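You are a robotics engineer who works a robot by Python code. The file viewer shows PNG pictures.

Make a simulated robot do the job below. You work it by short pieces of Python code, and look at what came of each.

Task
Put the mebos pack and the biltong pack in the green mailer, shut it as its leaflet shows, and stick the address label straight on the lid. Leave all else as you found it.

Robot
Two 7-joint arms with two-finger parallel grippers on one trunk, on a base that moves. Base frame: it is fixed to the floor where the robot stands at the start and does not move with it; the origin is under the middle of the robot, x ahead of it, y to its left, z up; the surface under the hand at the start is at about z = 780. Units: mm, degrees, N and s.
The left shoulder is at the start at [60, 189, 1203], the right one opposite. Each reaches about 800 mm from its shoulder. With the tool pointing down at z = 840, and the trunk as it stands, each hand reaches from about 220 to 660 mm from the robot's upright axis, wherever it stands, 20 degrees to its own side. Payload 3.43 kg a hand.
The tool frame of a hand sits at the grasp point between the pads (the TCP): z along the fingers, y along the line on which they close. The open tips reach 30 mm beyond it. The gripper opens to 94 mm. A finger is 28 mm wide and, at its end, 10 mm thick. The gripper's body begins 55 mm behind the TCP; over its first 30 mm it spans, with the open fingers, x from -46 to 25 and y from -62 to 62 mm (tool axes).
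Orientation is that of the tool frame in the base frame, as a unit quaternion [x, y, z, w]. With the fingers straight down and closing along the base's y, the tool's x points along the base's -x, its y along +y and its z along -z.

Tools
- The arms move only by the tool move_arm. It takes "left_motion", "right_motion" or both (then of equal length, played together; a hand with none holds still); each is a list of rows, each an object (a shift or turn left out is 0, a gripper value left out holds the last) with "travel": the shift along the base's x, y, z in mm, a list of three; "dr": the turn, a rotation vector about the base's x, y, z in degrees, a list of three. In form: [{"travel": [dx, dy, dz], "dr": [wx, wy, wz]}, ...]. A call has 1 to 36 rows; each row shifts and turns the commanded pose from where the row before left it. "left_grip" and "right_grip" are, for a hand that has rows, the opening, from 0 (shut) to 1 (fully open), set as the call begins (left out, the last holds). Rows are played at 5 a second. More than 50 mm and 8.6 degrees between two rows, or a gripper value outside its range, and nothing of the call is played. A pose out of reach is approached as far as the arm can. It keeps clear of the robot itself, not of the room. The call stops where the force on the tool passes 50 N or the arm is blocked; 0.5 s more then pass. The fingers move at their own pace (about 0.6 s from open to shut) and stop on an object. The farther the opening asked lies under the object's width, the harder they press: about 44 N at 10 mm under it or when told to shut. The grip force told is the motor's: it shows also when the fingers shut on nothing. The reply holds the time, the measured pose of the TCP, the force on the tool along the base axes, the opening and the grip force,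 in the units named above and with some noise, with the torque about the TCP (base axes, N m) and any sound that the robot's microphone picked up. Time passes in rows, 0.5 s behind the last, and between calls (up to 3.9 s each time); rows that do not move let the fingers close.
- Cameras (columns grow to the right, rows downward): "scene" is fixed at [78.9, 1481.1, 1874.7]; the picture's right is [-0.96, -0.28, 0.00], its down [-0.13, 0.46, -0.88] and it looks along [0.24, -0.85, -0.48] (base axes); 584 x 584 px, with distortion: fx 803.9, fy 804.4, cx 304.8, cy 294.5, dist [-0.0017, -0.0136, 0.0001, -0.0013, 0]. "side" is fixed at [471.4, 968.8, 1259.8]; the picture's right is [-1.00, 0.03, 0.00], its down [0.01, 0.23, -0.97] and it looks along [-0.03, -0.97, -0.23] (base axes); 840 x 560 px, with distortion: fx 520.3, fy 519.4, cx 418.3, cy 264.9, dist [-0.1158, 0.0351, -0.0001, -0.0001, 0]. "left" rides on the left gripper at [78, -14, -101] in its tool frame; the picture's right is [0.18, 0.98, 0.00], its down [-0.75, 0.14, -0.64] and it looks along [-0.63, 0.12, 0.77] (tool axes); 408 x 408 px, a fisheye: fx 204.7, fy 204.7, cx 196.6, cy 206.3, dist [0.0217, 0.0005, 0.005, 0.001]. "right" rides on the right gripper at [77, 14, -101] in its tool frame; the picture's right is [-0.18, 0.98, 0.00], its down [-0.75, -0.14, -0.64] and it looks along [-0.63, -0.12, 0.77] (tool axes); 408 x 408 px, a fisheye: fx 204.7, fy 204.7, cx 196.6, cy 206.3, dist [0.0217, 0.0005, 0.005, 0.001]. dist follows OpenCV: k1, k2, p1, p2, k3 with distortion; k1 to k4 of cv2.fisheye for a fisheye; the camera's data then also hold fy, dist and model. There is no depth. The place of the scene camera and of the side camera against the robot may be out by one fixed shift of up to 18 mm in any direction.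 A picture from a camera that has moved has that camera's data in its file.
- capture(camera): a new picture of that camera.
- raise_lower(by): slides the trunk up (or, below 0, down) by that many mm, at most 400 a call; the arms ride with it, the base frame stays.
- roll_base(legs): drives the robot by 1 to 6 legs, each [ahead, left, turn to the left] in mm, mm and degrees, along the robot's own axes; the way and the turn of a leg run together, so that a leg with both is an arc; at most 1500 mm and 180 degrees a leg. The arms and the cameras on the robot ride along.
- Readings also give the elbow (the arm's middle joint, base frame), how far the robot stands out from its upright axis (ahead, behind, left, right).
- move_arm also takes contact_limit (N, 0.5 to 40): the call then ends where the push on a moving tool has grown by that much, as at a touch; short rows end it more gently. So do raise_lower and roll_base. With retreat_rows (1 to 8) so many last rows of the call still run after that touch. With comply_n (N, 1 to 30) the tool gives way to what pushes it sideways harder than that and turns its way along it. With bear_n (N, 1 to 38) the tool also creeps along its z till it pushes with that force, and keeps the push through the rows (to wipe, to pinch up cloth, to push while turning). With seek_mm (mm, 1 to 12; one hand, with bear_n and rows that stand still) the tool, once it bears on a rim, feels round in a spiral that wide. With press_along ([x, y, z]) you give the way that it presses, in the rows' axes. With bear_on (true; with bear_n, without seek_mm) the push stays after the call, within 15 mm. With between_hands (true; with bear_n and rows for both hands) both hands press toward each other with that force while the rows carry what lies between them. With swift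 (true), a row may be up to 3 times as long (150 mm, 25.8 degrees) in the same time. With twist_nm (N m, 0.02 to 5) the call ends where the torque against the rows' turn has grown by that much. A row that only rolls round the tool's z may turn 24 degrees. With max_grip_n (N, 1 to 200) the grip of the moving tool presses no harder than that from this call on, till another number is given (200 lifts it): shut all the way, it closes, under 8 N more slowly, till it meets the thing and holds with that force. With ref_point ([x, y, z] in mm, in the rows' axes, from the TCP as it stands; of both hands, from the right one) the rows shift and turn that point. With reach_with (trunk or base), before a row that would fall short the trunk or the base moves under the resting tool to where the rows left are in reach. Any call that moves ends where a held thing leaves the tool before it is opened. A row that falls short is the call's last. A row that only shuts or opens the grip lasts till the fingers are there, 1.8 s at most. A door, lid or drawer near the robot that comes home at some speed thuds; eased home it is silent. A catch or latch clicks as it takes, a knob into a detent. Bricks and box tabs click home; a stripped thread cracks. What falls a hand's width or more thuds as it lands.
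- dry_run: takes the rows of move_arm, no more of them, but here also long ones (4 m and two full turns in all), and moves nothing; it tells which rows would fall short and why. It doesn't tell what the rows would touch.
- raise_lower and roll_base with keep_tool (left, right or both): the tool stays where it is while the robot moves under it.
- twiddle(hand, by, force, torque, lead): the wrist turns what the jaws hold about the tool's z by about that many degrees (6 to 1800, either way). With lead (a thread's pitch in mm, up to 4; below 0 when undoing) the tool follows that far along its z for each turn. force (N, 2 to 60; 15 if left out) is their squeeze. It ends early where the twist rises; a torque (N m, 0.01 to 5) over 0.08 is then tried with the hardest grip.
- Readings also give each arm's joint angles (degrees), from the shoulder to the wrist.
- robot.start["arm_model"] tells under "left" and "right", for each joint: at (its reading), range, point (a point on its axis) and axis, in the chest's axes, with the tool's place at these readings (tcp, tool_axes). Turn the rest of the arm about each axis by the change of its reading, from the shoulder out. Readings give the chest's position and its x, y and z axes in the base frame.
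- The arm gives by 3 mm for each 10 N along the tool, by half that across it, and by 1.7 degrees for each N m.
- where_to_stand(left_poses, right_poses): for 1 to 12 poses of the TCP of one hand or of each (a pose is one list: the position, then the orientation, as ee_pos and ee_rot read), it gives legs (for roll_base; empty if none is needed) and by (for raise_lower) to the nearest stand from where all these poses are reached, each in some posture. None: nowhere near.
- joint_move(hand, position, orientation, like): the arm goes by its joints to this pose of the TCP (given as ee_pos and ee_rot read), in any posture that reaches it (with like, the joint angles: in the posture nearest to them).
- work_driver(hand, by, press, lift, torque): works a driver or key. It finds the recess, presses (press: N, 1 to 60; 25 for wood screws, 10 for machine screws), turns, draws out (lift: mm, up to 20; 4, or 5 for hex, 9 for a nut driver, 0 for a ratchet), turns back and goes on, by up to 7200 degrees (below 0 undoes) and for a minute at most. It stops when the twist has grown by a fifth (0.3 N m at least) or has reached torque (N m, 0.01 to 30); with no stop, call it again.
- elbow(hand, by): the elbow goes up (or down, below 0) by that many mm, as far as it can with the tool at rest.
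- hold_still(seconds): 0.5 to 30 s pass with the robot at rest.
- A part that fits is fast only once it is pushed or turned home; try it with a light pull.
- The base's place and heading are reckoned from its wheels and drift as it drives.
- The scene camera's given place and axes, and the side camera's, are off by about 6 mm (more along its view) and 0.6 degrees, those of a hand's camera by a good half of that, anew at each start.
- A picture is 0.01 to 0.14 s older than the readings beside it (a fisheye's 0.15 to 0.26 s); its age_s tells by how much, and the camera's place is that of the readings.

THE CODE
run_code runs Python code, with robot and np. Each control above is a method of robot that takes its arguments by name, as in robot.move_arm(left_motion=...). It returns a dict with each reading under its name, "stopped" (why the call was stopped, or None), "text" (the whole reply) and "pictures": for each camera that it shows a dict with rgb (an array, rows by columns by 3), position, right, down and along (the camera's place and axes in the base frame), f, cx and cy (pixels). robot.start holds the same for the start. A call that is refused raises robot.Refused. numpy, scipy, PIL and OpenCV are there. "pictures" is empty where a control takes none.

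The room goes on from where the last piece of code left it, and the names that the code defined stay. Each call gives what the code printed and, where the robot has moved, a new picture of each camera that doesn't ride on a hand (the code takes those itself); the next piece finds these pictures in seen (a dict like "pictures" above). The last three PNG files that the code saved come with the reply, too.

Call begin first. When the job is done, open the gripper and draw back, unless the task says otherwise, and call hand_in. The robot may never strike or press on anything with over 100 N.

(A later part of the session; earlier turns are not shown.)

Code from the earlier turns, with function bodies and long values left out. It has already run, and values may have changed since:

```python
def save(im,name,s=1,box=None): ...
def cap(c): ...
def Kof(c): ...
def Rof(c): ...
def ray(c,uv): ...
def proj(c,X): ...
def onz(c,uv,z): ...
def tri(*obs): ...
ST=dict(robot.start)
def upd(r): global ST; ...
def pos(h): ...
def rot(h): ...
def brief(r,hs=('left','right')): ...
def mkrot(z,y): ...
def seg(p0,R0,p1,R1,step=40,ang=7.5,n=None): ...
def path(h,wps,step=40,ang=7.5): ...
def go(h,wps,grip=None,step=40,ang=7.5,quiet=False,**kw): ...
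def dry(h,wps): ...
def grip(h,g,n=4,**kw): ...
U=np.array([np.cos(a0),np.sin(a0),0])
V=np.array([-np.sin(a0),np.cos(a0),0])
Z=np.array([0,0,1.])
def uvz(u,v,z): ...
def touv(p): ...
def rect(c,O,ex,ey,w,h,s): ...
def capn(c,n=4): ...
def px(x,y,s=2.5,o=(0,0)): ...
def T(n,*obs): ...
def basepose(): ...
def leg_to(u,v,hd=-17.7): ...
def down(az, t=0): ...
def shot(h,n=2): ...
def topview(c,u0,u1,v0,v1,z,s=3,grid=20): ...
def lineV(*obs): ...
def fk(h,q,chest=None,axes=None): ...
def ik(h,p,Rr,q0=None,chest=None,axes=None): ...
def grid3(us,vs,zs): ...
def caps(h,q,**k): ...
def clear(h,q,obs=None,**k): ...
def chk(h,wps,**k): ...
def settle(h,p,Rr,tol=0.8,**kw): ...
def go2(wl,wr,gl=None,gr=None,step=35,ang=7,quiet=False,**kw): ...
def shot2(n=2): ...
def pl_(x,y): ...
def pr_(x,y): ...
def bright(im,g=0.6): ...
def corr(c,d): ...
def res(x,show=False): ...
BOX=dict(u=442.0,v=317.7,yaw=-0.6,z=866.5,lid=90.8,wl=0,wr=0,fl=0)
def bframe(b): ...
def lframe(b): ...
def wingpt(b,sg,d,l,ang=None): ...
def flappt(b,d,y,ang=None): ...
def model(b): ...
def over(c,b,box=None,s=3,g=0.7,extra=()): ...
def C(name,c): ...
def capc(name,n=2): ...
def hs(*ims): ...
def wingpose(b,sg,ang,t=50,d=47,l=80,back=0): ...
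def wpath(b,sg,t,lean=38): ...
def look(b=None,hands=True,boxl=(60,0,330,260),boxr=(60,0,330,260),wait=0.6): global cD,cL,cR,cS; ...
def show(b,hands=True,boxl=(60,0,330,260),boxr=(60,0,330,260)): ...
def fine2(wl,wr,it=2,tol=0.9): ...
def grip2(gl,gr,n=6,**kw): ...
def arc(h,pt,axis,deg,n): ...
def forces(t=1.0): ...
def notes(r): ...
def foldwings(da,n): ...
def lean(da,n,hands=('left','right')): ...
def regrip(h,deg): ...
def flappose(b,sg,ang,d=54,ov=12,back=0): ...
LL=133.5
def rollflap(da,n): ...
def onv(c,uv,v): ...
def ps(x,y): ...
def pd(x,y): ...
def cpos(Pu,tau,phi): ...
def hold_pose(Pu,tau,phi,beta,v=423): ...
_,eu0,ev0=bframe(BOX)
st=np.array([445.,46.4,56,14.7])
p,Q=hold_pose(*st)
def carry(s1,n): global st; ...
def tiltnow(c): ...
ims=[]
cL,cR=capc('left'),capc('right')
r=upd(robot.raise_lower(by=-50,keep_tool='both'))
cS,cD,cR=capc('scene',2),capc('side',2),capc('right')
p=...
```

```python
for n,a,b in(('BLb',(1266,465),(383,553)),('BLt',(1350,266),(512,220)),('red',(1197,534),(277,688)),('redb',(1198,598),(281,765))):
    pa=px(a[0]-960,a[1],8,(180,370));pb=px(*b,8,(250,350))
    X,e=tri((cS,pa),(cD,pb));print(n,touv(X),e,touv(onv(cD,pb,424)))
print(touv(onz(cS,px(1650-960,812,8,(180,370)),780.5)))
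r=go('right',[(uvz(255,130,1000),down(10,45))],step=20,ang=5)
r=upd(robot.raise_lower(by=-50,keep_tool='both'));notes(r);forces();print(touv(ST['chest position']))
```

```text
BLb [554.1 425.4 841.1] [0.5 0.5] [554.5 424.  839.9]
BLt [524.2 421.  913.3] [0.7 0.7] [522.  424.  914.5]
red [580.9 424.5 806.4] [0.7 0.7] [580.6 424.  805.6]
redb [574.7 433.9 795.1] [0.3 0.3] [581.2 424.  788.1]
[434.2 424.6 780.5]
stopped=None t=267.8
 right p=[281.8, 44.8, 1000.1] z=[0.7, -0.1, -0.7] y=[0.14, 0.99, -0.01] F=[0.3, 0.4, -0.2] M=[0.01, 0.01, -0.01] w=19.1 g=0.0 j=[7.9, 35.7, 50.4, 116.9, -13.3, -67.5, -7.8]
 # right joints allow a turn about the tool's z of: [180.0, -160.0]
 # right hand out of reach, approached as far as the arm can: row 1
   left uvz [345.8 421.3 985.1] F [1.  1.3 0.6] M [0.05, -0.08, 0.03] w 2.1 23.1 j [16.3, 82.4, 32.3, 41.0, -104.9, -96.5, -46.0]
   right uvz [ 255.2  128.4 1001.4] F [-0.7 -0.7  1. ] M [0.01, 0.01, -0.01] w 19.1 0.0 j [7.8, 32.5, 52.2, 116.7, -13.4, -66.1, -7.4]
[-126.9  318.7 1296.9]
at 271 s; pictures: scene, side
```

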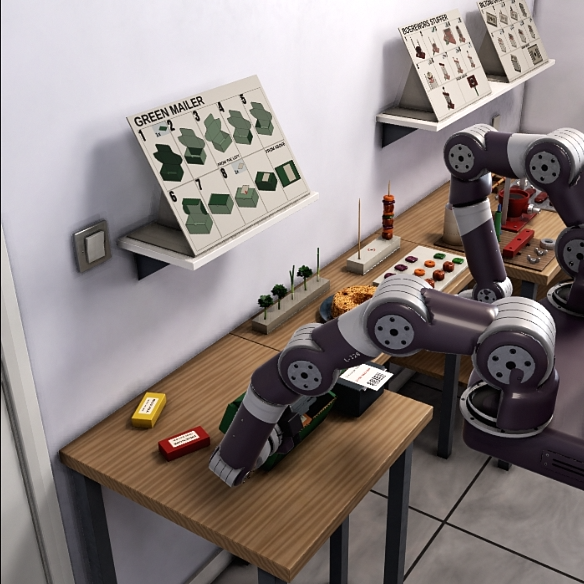

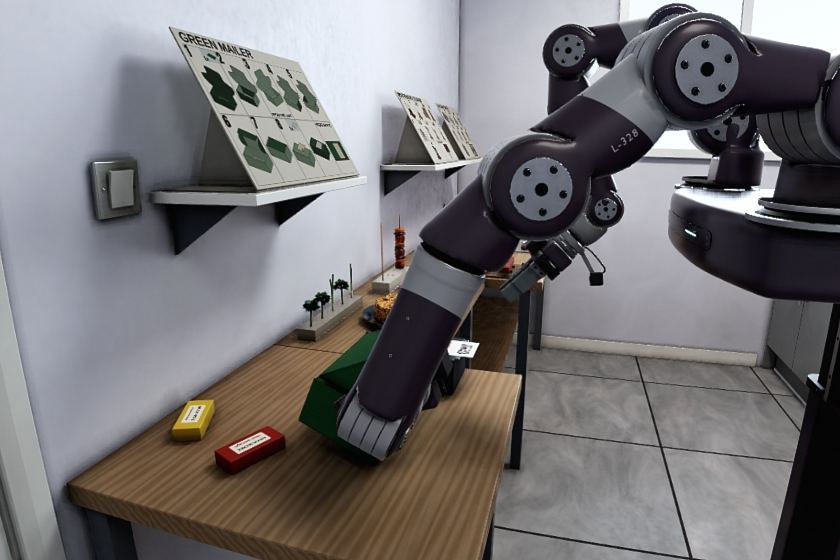

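```python
r=go('right',[(uvz(290,130,1020),down(15,35))],step=20,ang=5,quiet=True)
r=upd(robot.raise_lower(by=-40,keep_tool='both'));notes(r);print(touv(ST['chest position']))
st=np.array([433.,25.6,47.5,1]);p,Q=hold_pose(*st);print(touv(p),touv(pos('left')),np.degrees((Q*rot('left').inv()).as_rotvec()))
dry('left',[(hold_pose(429,0,46,10)[0]+pos('left')-p,hold_pose(429,0,46,10)[1])])
ims=[]
for s1 in ([431,16,47,2],[430,7,46,4]):
    r=carry(s1,8);c=capc('side',1);ims.append(over(c,None,(240,270,480,500),2.6))
    if r['stopped']:break
ims.append(over(capc('scene',1),None,(170,300,410,530),2.6))
save(hs(*ims),'c.png');cL,cR=capc('left'),capc('right');save(hs(over(cL,None,(0,0,340,270),2.7),over(cR,None,(90,0,380,260),3.2)),'b.png')
```

```text
# right hand out of reach, approached as far as the arm can: row 1
[-126.3  318.6 1278.2]
[342.3 423.3 985.8] [346.1 422.3 986.1] [ 0.1  0.3 -0.3]
every row is in reach
   left uvz [377.9 423.5 996. ] F [ 1.8 -0.4  2.2] M [0.07, -0.11, 0.0] w 2.1 22.7 j [15.4, 82.7, 26.3, 41.0, -103.5, -97.6, -32.4]
   right uvz [ 288.8  129.8 1019.3] F [ 0.5 -0.6  0.2] M [-0.01, -0.03, 0.01] w 19.1 0.1 j [7.1, 22.4, 42.9, 116.8, -21.1, -37.3, -1.3]
   left uvz [411.2 424.3 999.7] F [0.8 0.2 0.3] M [0.06, -0.02, 0.03] w 2.1 22.9 j [14.4, 90.6, 17.4, 34.2, -101.7, -98.6, -18.7]
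   right uvz [ 288.8  129.8 1019.3] F [ 0.5 -0.8  0. ] M [0.0, 0.0, -0.02] w 19.1 0.1 j [7.1, 22.4, 42.9, 116.8, -21.1, -37.4, -1.3]
at 280 s; pictures: scene, side, c.png, b.png
```

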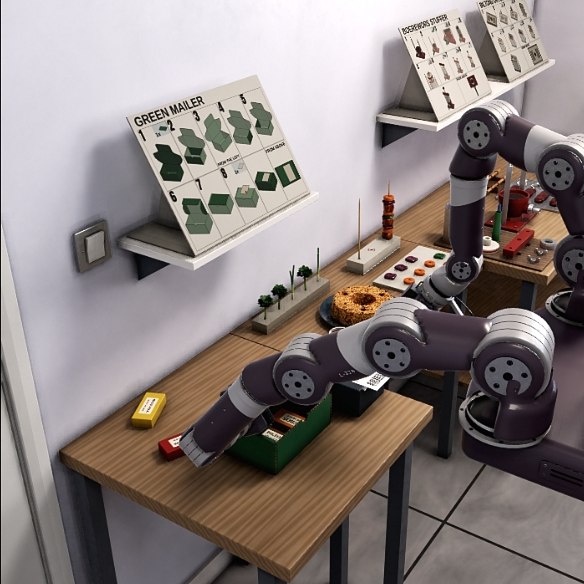

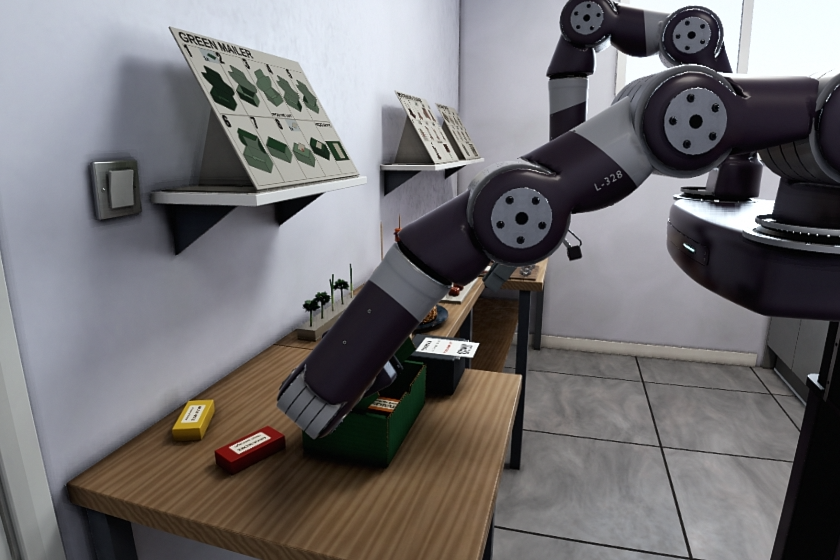

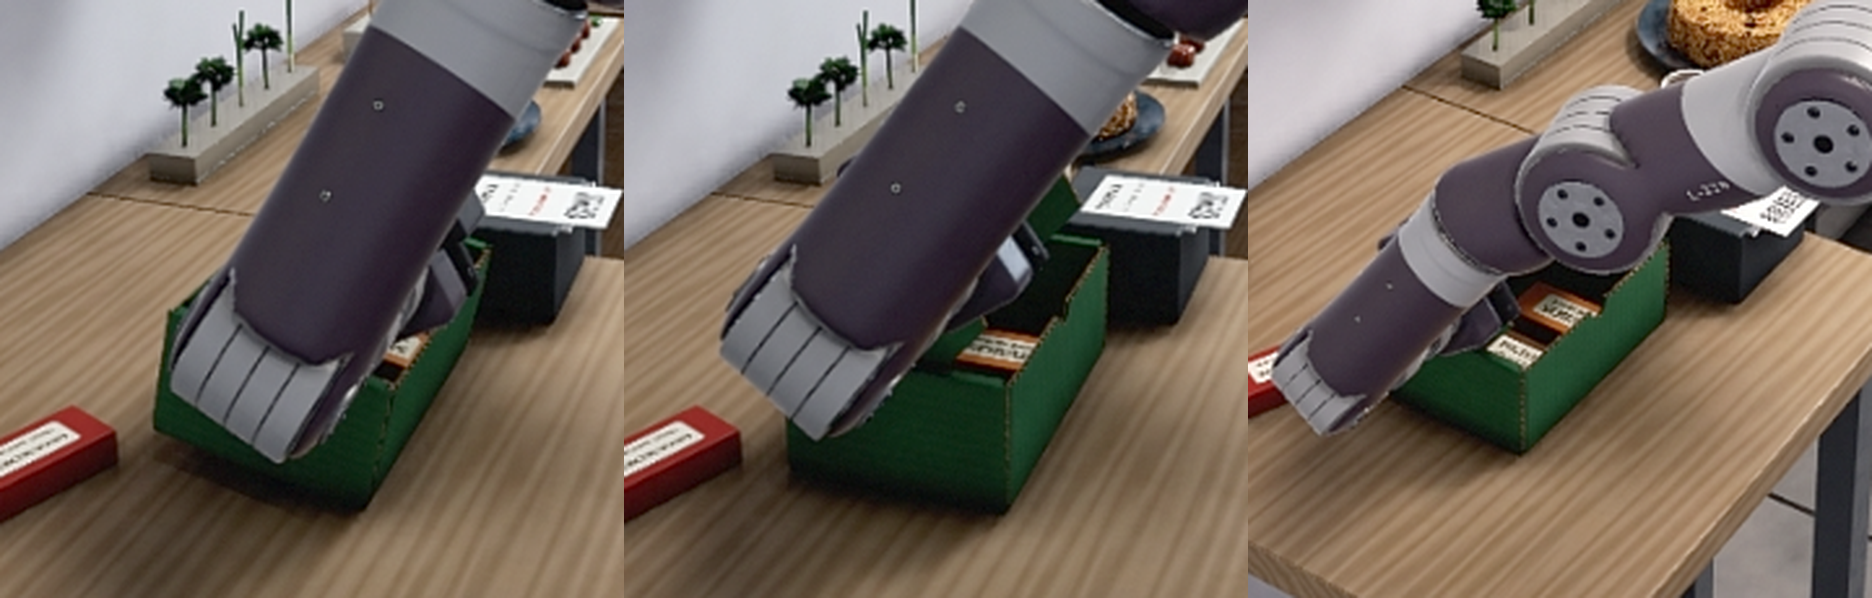

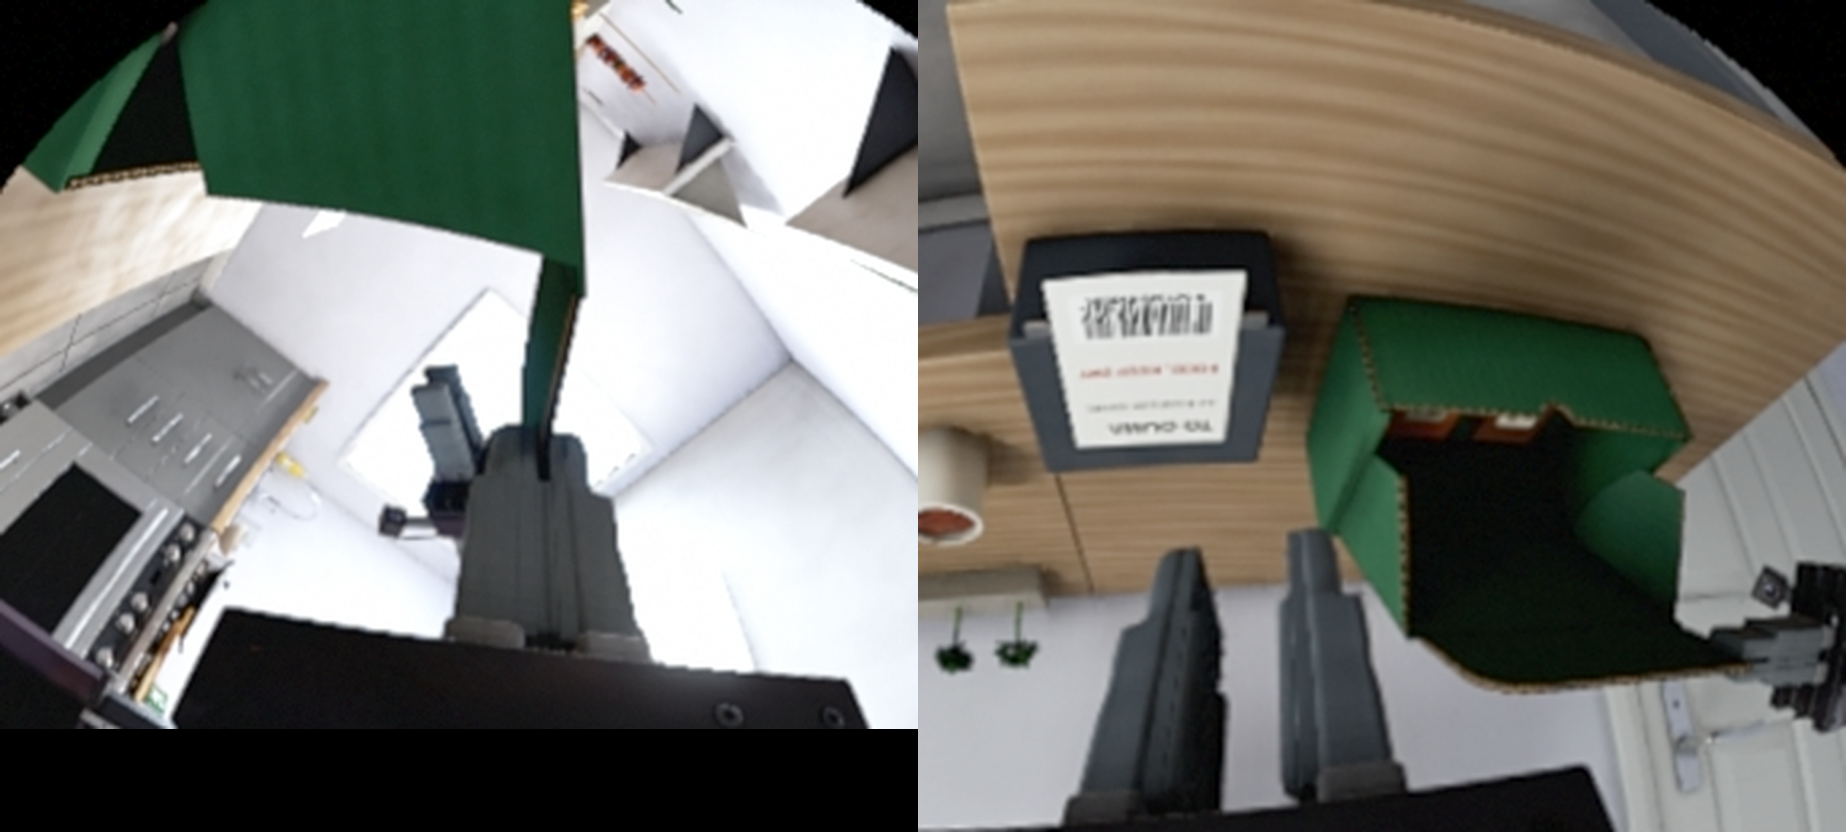

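```python
def pR(x,y):return px(x-918,y,3.2,(90,0))
for n,p,z in(('FRb',(1350,297),780.5),('FLb',(1640,337),780.5),('FRt',(1385,410),865),('FLt',(1690,437),865),('BRb',(1308,440),780.5)):print(n,touv(onz(cR,pR(*p),z)))
r=go('right',[(uvz(385,260,960),down(10,25))],step=20,ang=5,quiet=True)
BOX.update(u=563,v=320,lid=46,fl=9)
SB=(160,300,380,510);DB=(250,260,480,490)
look(boxl=(20,0,310,260),boxr=(70,40,360,300))
save(hs(over(cR,None,(120,100,330,260),5,g=0.45),topview(cR,400,580,200,440,807,3.5)),'c.png')
```

```text
FRb [411.6 218.3 780.5]
FLb [413.3 421.1 780.5]
FRt [406.6 220.  865. ]
FLt [406.7 418.5 865. ]
BRb [555.3 219.4 780.5]
at 283 s; pictures: scene, side, a.png, b.png, c.png
```

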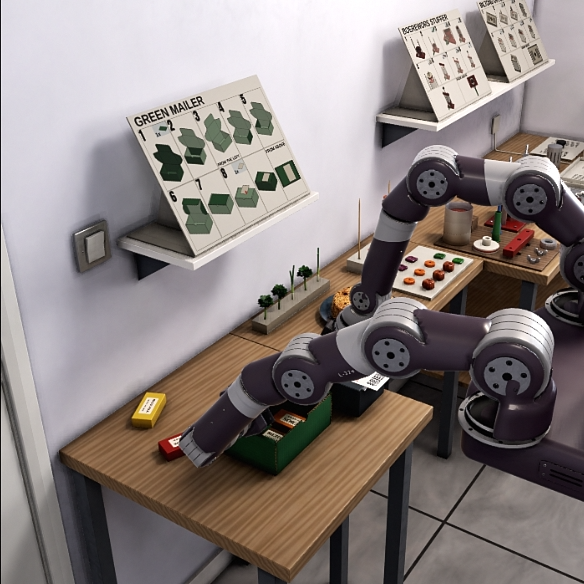

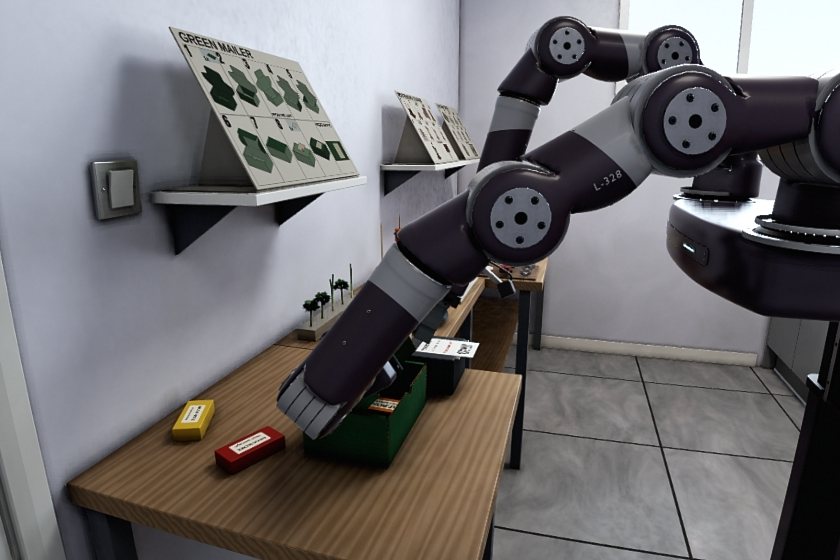

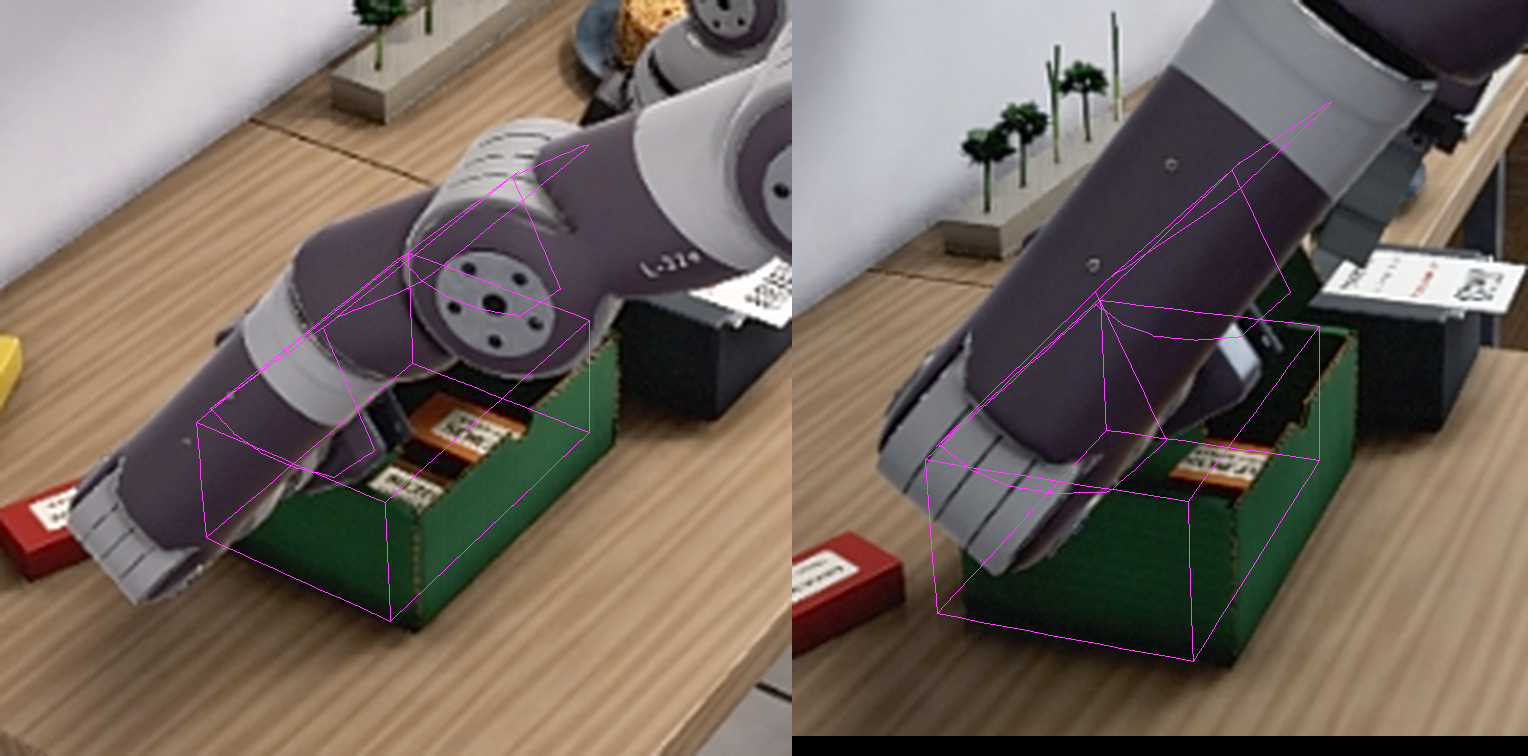

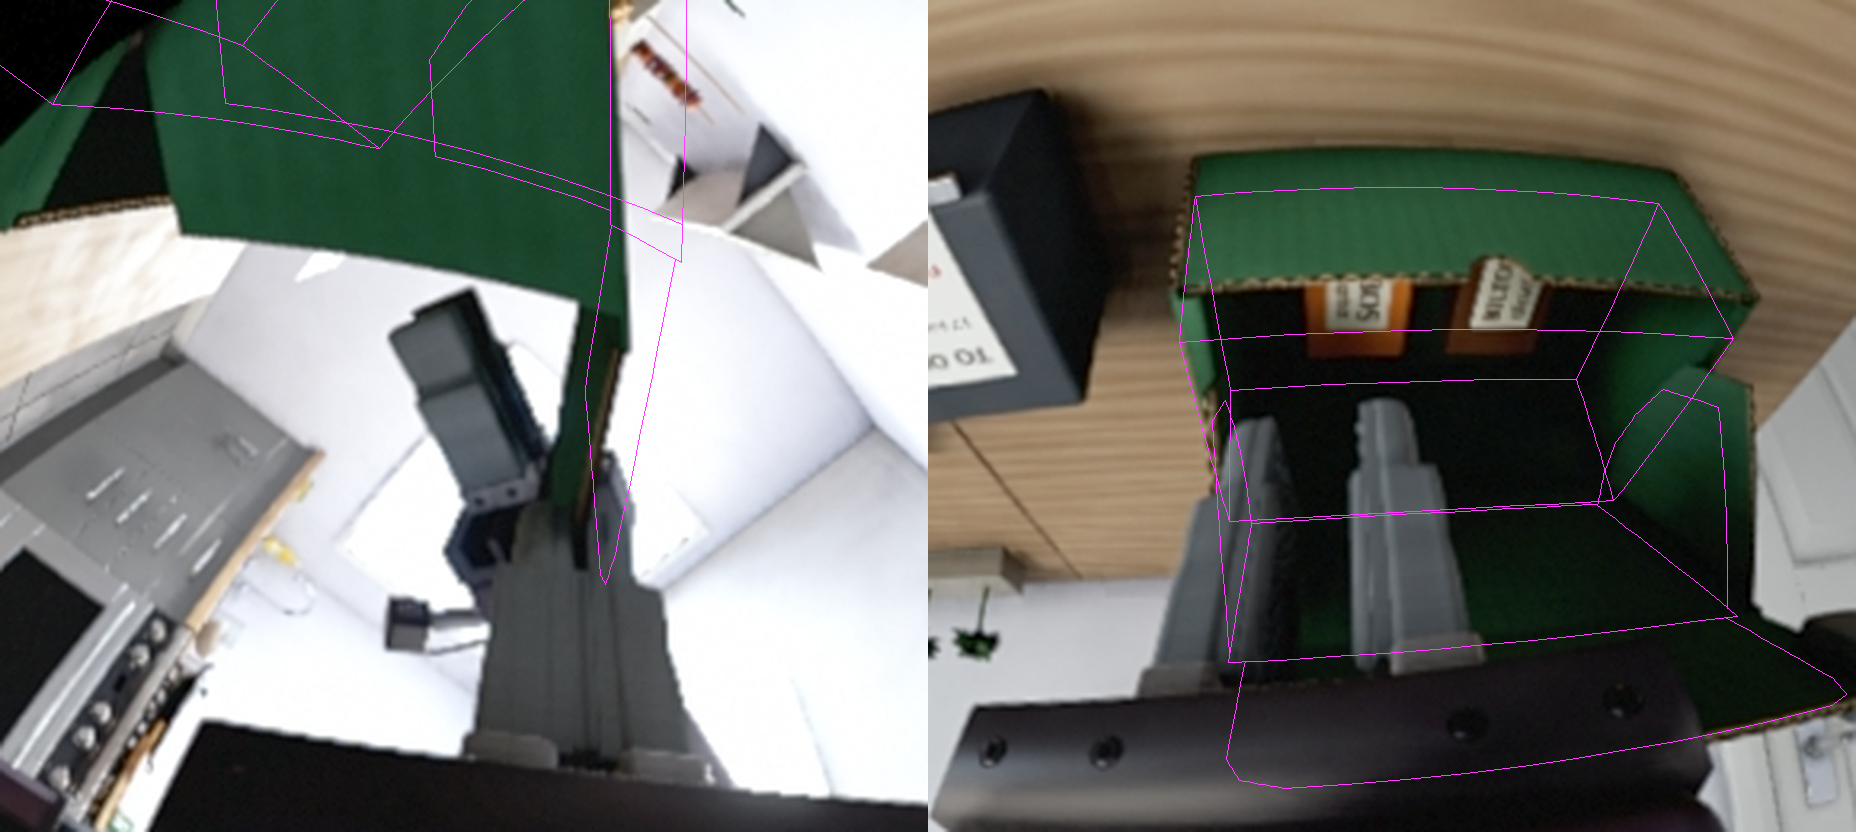

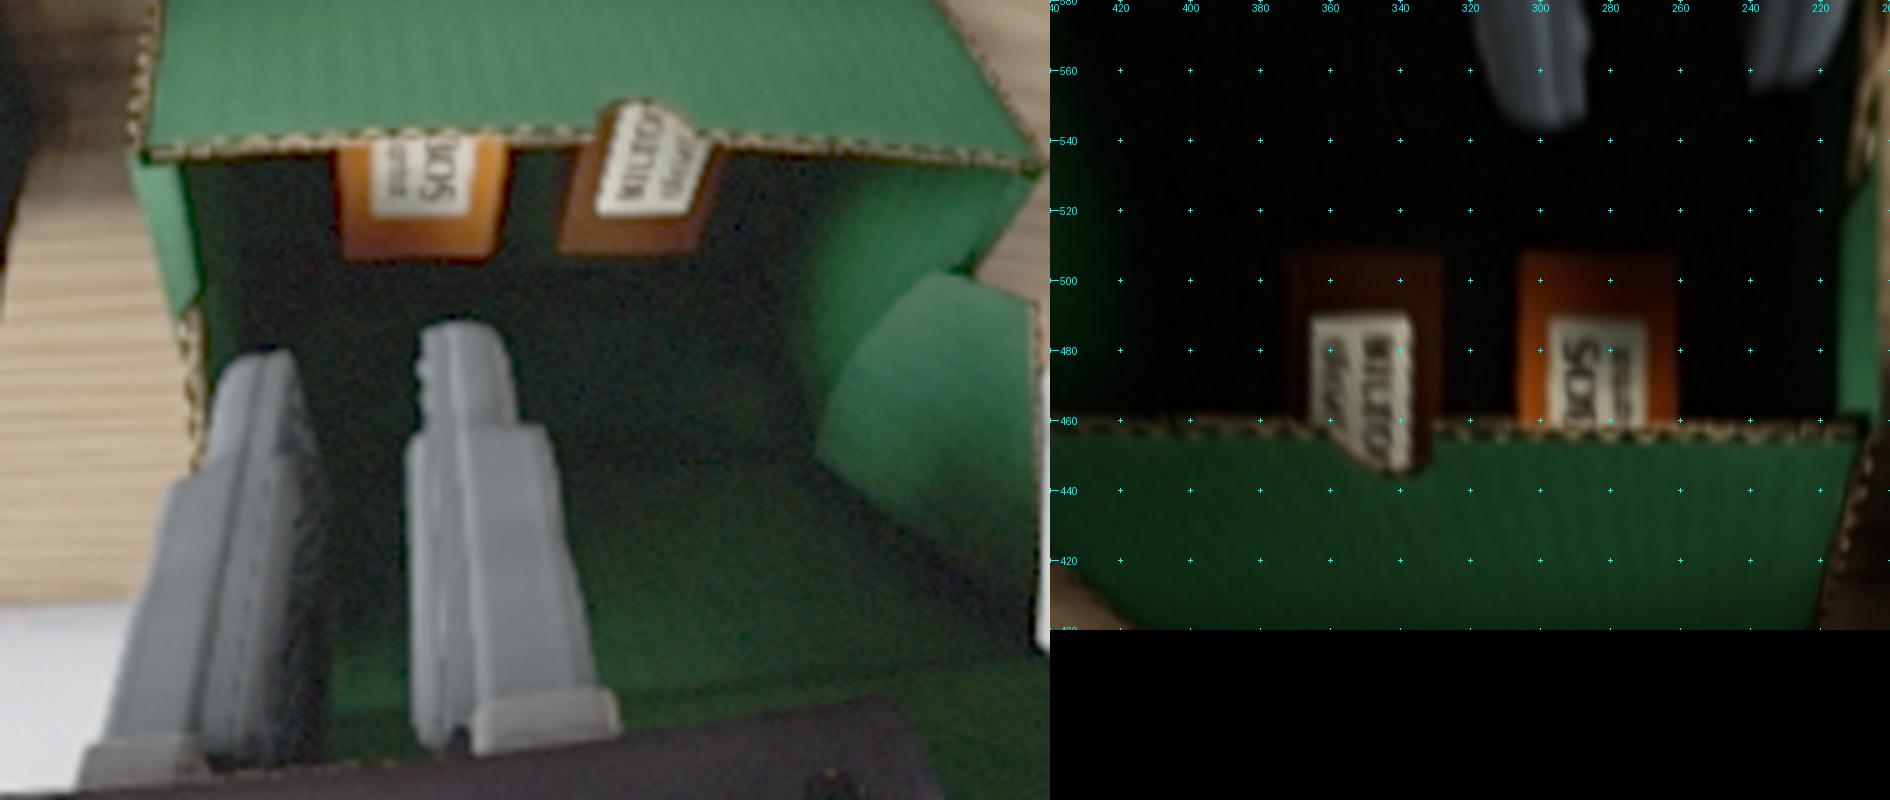

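```python
r=go('right',[(uvz(335,250,950),down(10,35))],step=15,ang=5,quiet=True)
# rotate the left hand a little further about the box's front edge so that the back comes right down
O,eu,ev=bframe(BOX)
r=upd(robot.move_arm(left_motion=arc('left',uvz(409,320,780.5),np.cross(Z,-eu),-2.0,3)));notes(r);forces()
BOX.update(u=544.5,v=320.5,lid=47,fl=12)
look(boxl=(20,0,310,260),boxr=(70,40,360,300))
```

```text
left uvz [ 416.   424.4 1000.8] F [-2.9  1.4  3.8] M [0.03, -0.06, -0.04] w 2.1 22.7 j [14.2, 93.2, 14.8, 32.2, -101.3, -99.1, -14.8]
   right uvz [334.5 250.8 951.6] F [-0.1 -0.1  0.7] M [0.0, -0.01, 0.0] w 19.1 0.1 j [-19.4, 39.4, 41.9, 97.1, 9.6, -33.4, -0.4]
at 287 s; pictures: scene, side, a.png, b.png
```

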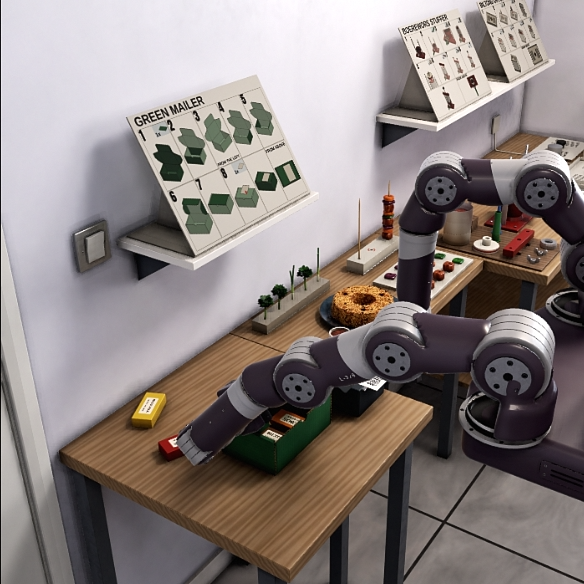

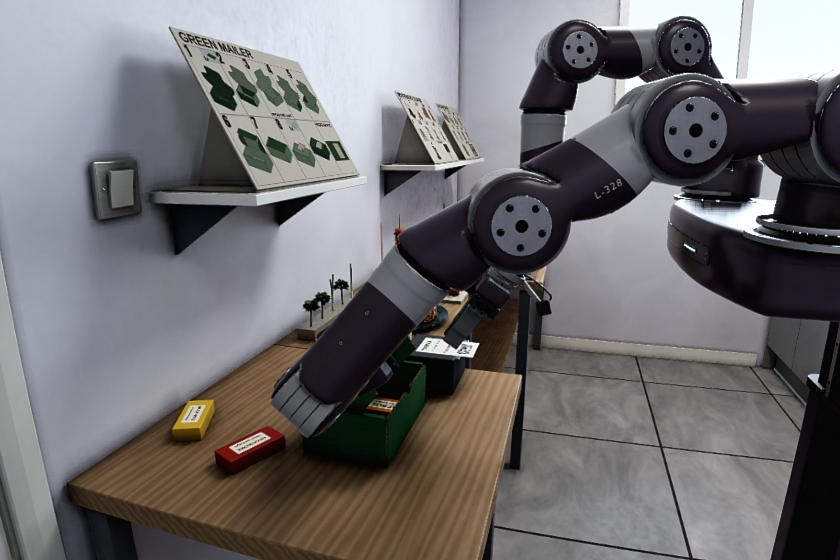

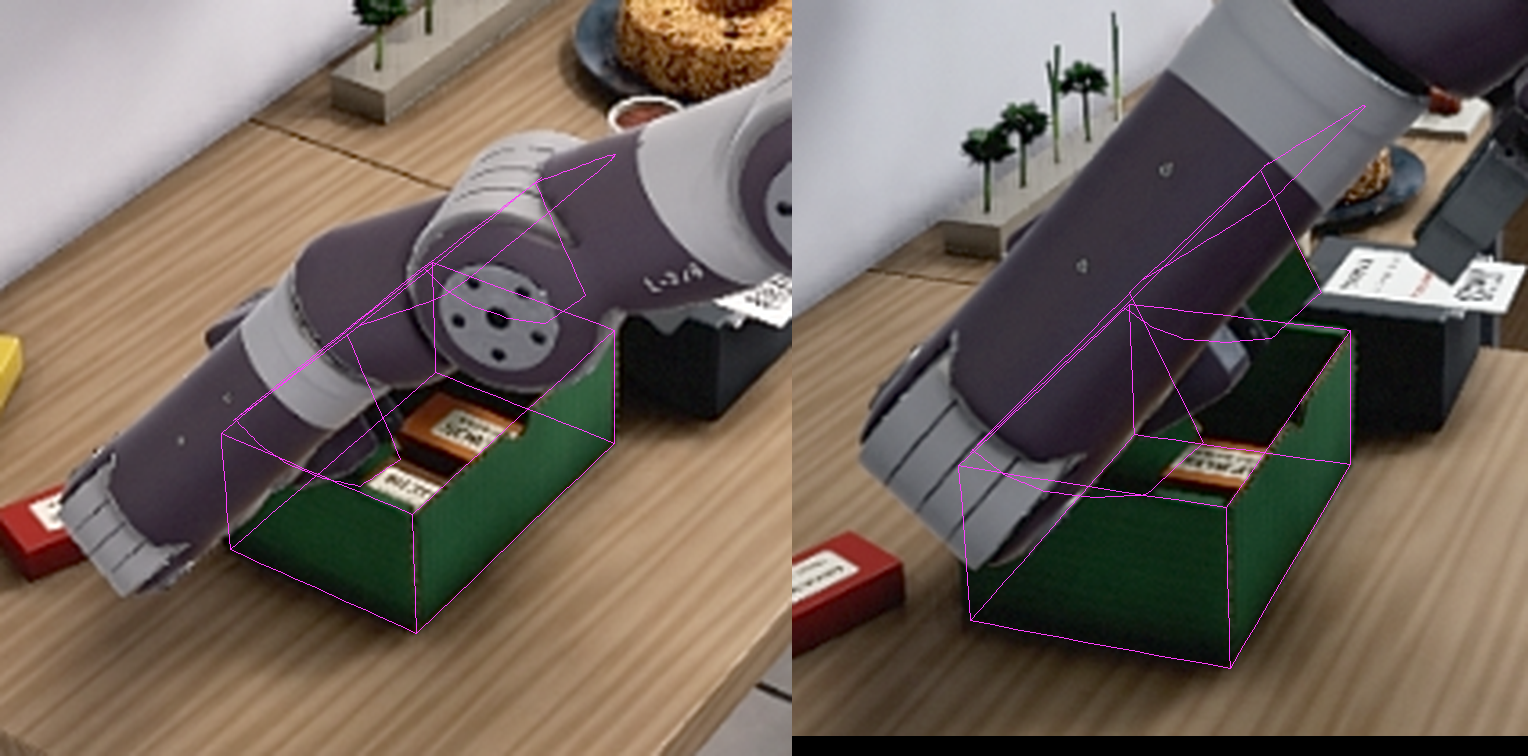

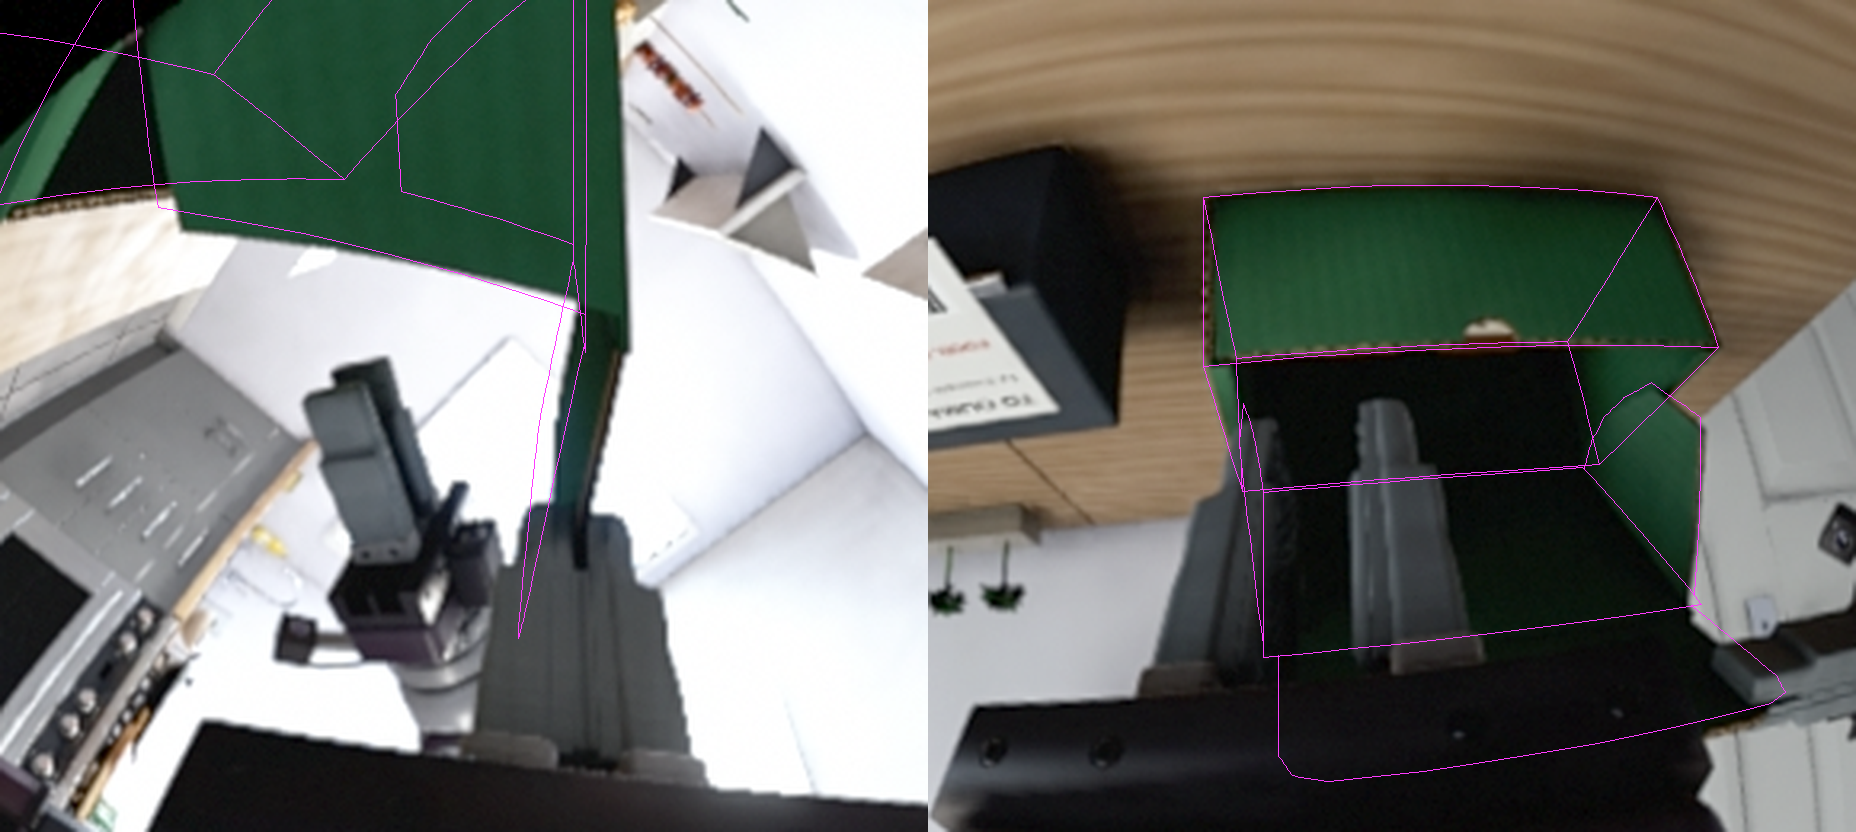

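```python
upd(robot.move_arm(left_motion=[{'travel':(-0.7*U+0.8*Z).tolist()}]))
BOX.update(u=544.5,v=320.8,yaw=-0.5,lid=50.3,fl=5.5,wl=88,wr=88)
pre=wingpose(BOX,-1,88.5,22,50,88,40);wp=wingpose(BOX,-1,88.5,22,50,88)
print(touv(pre[0]),touv(wp[0]))
r=go('right',[(pre[0]-30*U,pre[1]),pre],step=15,ang=5,grip=0.24)
look(boxl=(20,0,310,260),boxr=(50,20,340,280))
```

```text
[387.4 227.7 935.5] [422.6 227.8 916.5]
stopped=None t=289.5
 right p=[437.0, 99.7, 933.3] z=[0.84, -0.27, -0.47] y=[0.3, 0.95, -0.01] F=[-0.7, 0.5, 0.3] M=[0.0, -0.02, -0.01] w=23.2 g=0.0 j=[-19.9, 53.9, 48.4, 82.2, 19.1, -66.2, 0.7]
 # right joints allow a turn about the tool's z of: [170.0, -170.0]
at 290 s; pictures: scene, side, a.png, b.png
```

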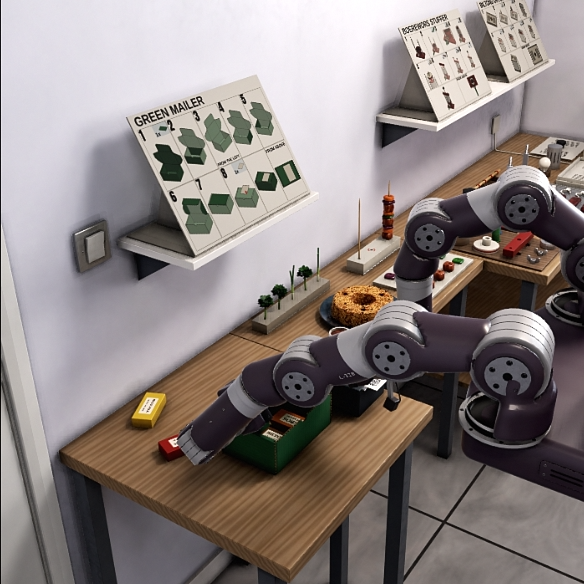

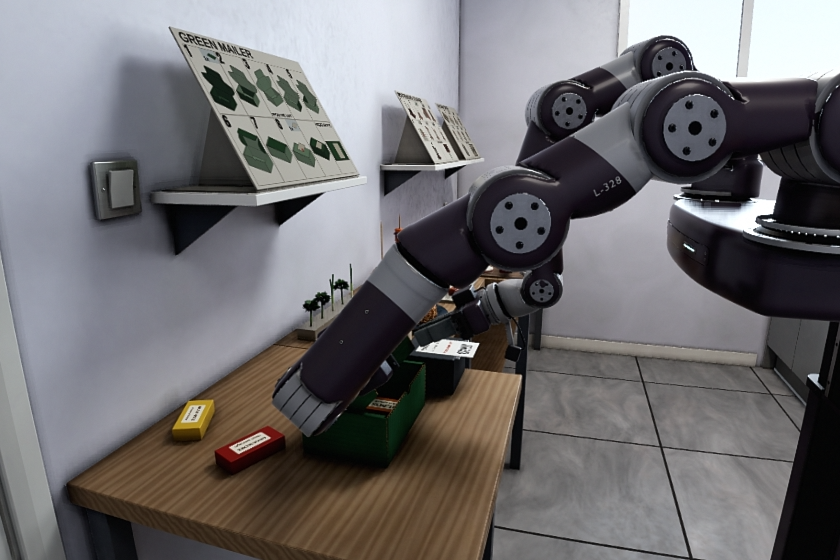

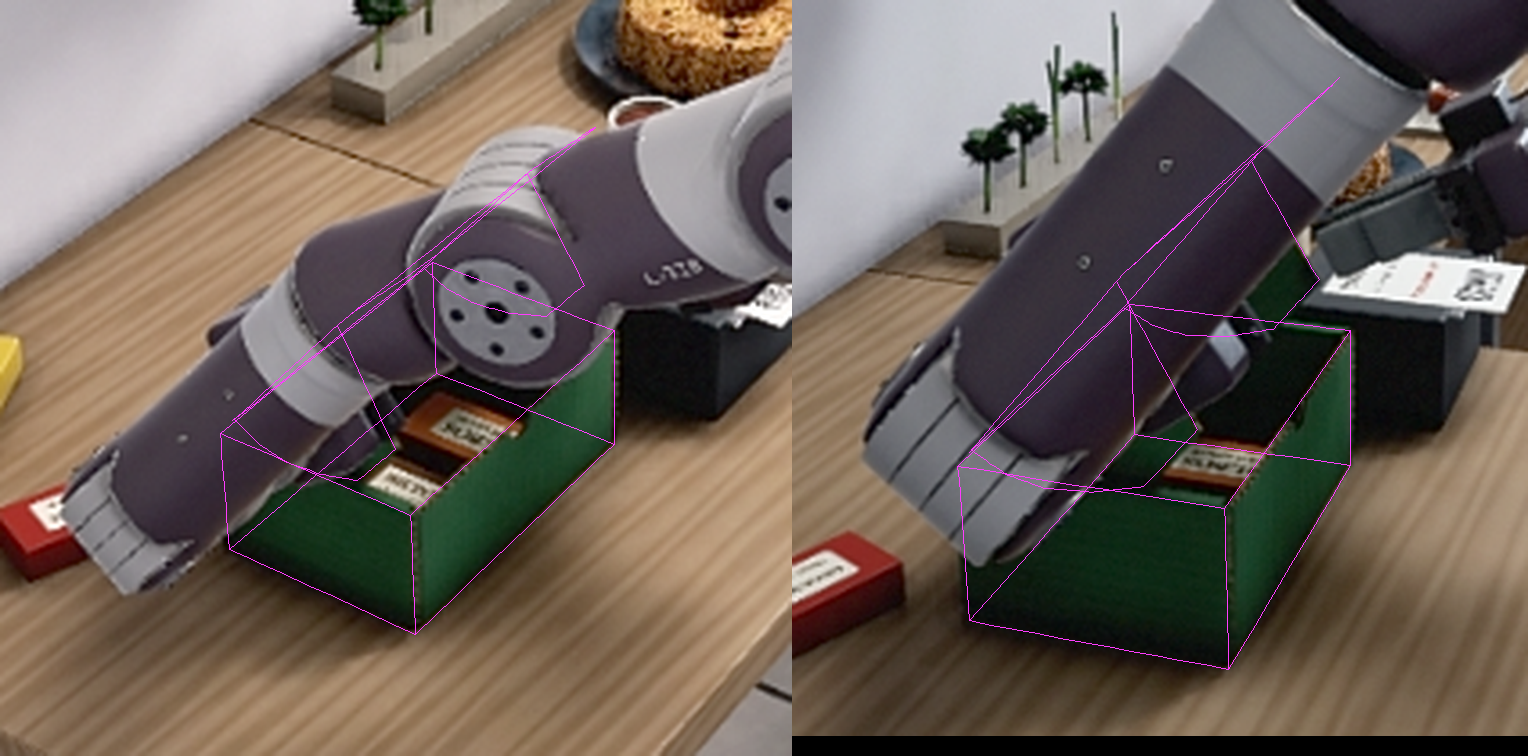

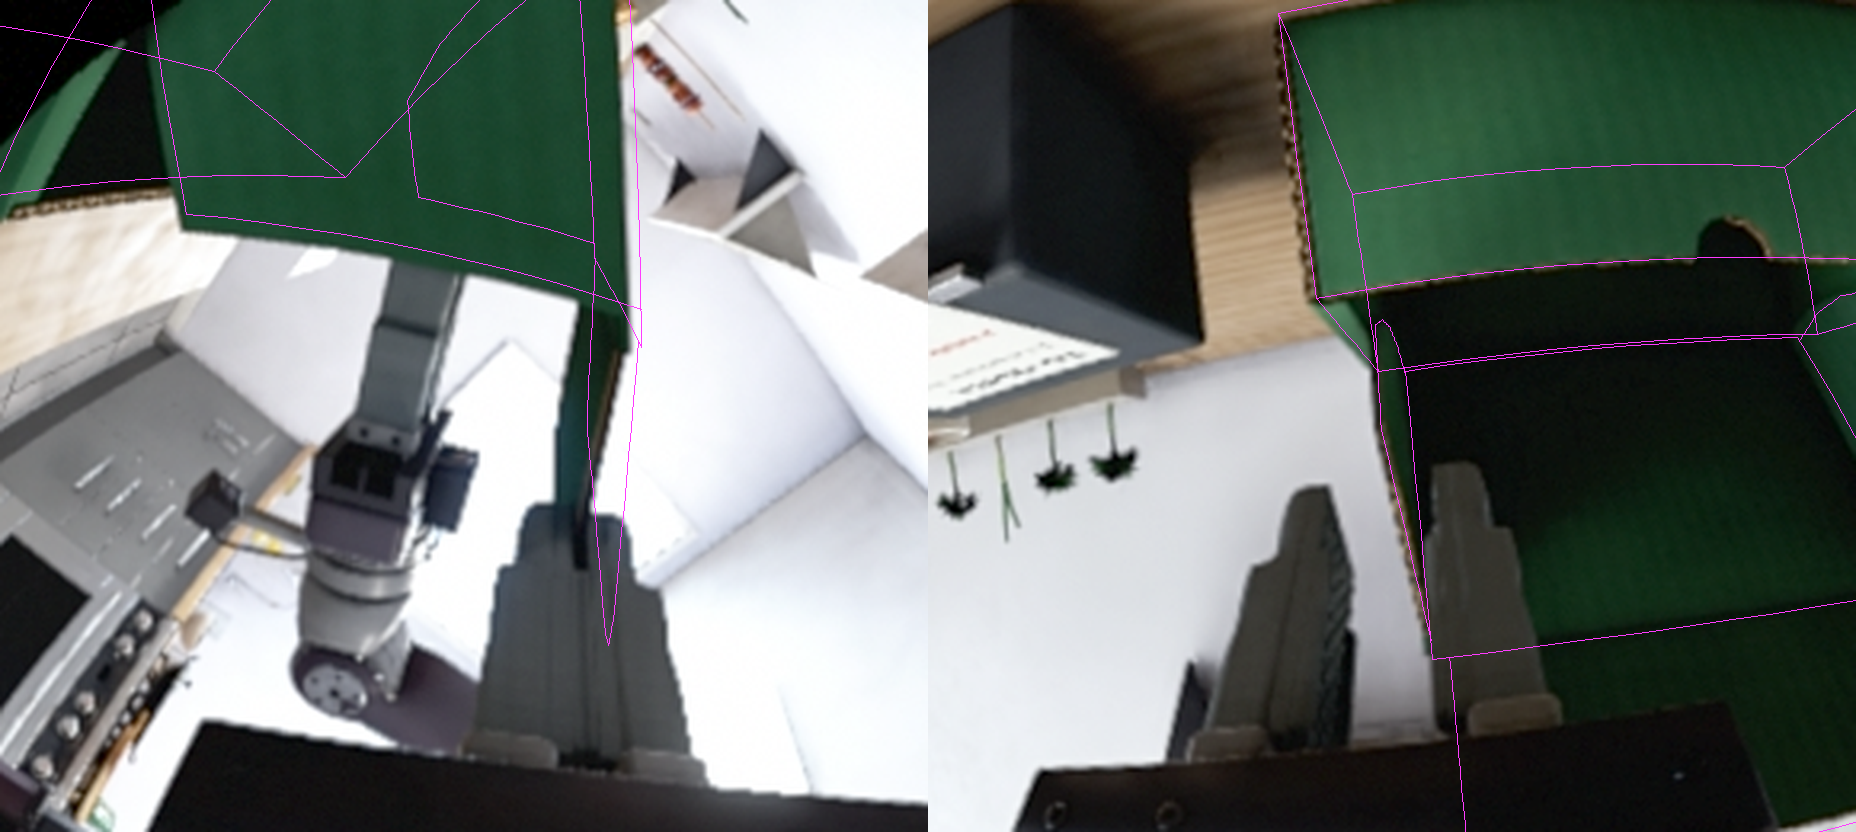

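```python
BOX.update(v=320.3,lid=49.5,fl=9)
wp=wingpose(BOX,-1,88,22,50,88)
r=go('right',[wp],step=8,quiet=True);settle('right',*wp)
r=grip('right',0,n=9,max_grip_n=25);forces()
def shift2(d,n):
    rows=[{'travel':(np.array(d)/n).tolist()}]*n
    r=upd(robot.move_arm(left_motion=rows,right_motion=rows));notes(r);BOX['u']+=d@U;BOX['v']+=d@V;forces();return r
r=shift2(-40*U,10)
SB=(180,290,400,510);DB=(280,250,510,490)
look(boxl=(20,0,310,260),boxr=(50,20,340,280))
```

```text
stopped=None t=295.3
 right p=[471.5, 86.4, 914.6] z=[0.85, -0.26, -0.46] y=[0.29, 0.96, -0.02] F=[1.1, 1.7, 0.9] M=[0.01, -0.08, -0.14] w=2.2 g=27.4 j=[-17.3, 60.9, 44.2, 73.9, 16.9, -61.7, -1.5]
 # right joints allow a turn about the tool's z of: [170.0, -170.0]
   left uvz [ 415.5  423.4 1000.6] F [-1.1 -2.2  2.7] M [0.06, -0.1, 0.03] w 2.1 22.8 j [14.1, 92.4, 15.4, 32.8, -101.2, -98.8, -15.2]
   right uvz [422.  226.3 916.3] F [-0.2  2.8  0.1] M [0.07, -0.08, -0.12] w 2.2 27.0 j [-17.3, 60.8, 44.2, 74.0, 16.8, -61.6, -1.5]
   left uvz [ 376.2  422.5 1001.2] F [ 0.2 -0.4  1. ] M [0.03, -0.01, 0.04] w 2.1 23.1 j [15.2, 81.0, 26.4, 43.9, -103.5, -97.2, -25.7]
   right uvz [383.3 225.3 916.8] F [-0.3  2.   0.3] M [-0.0, -0.13, -0.06] w 2.2 27.8 j [-19.6, 57.6, 48.8, 79.1, 18.3, -67.7, 0.5]
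at 300 s; pictures: scene, side, a.png, b.png
```

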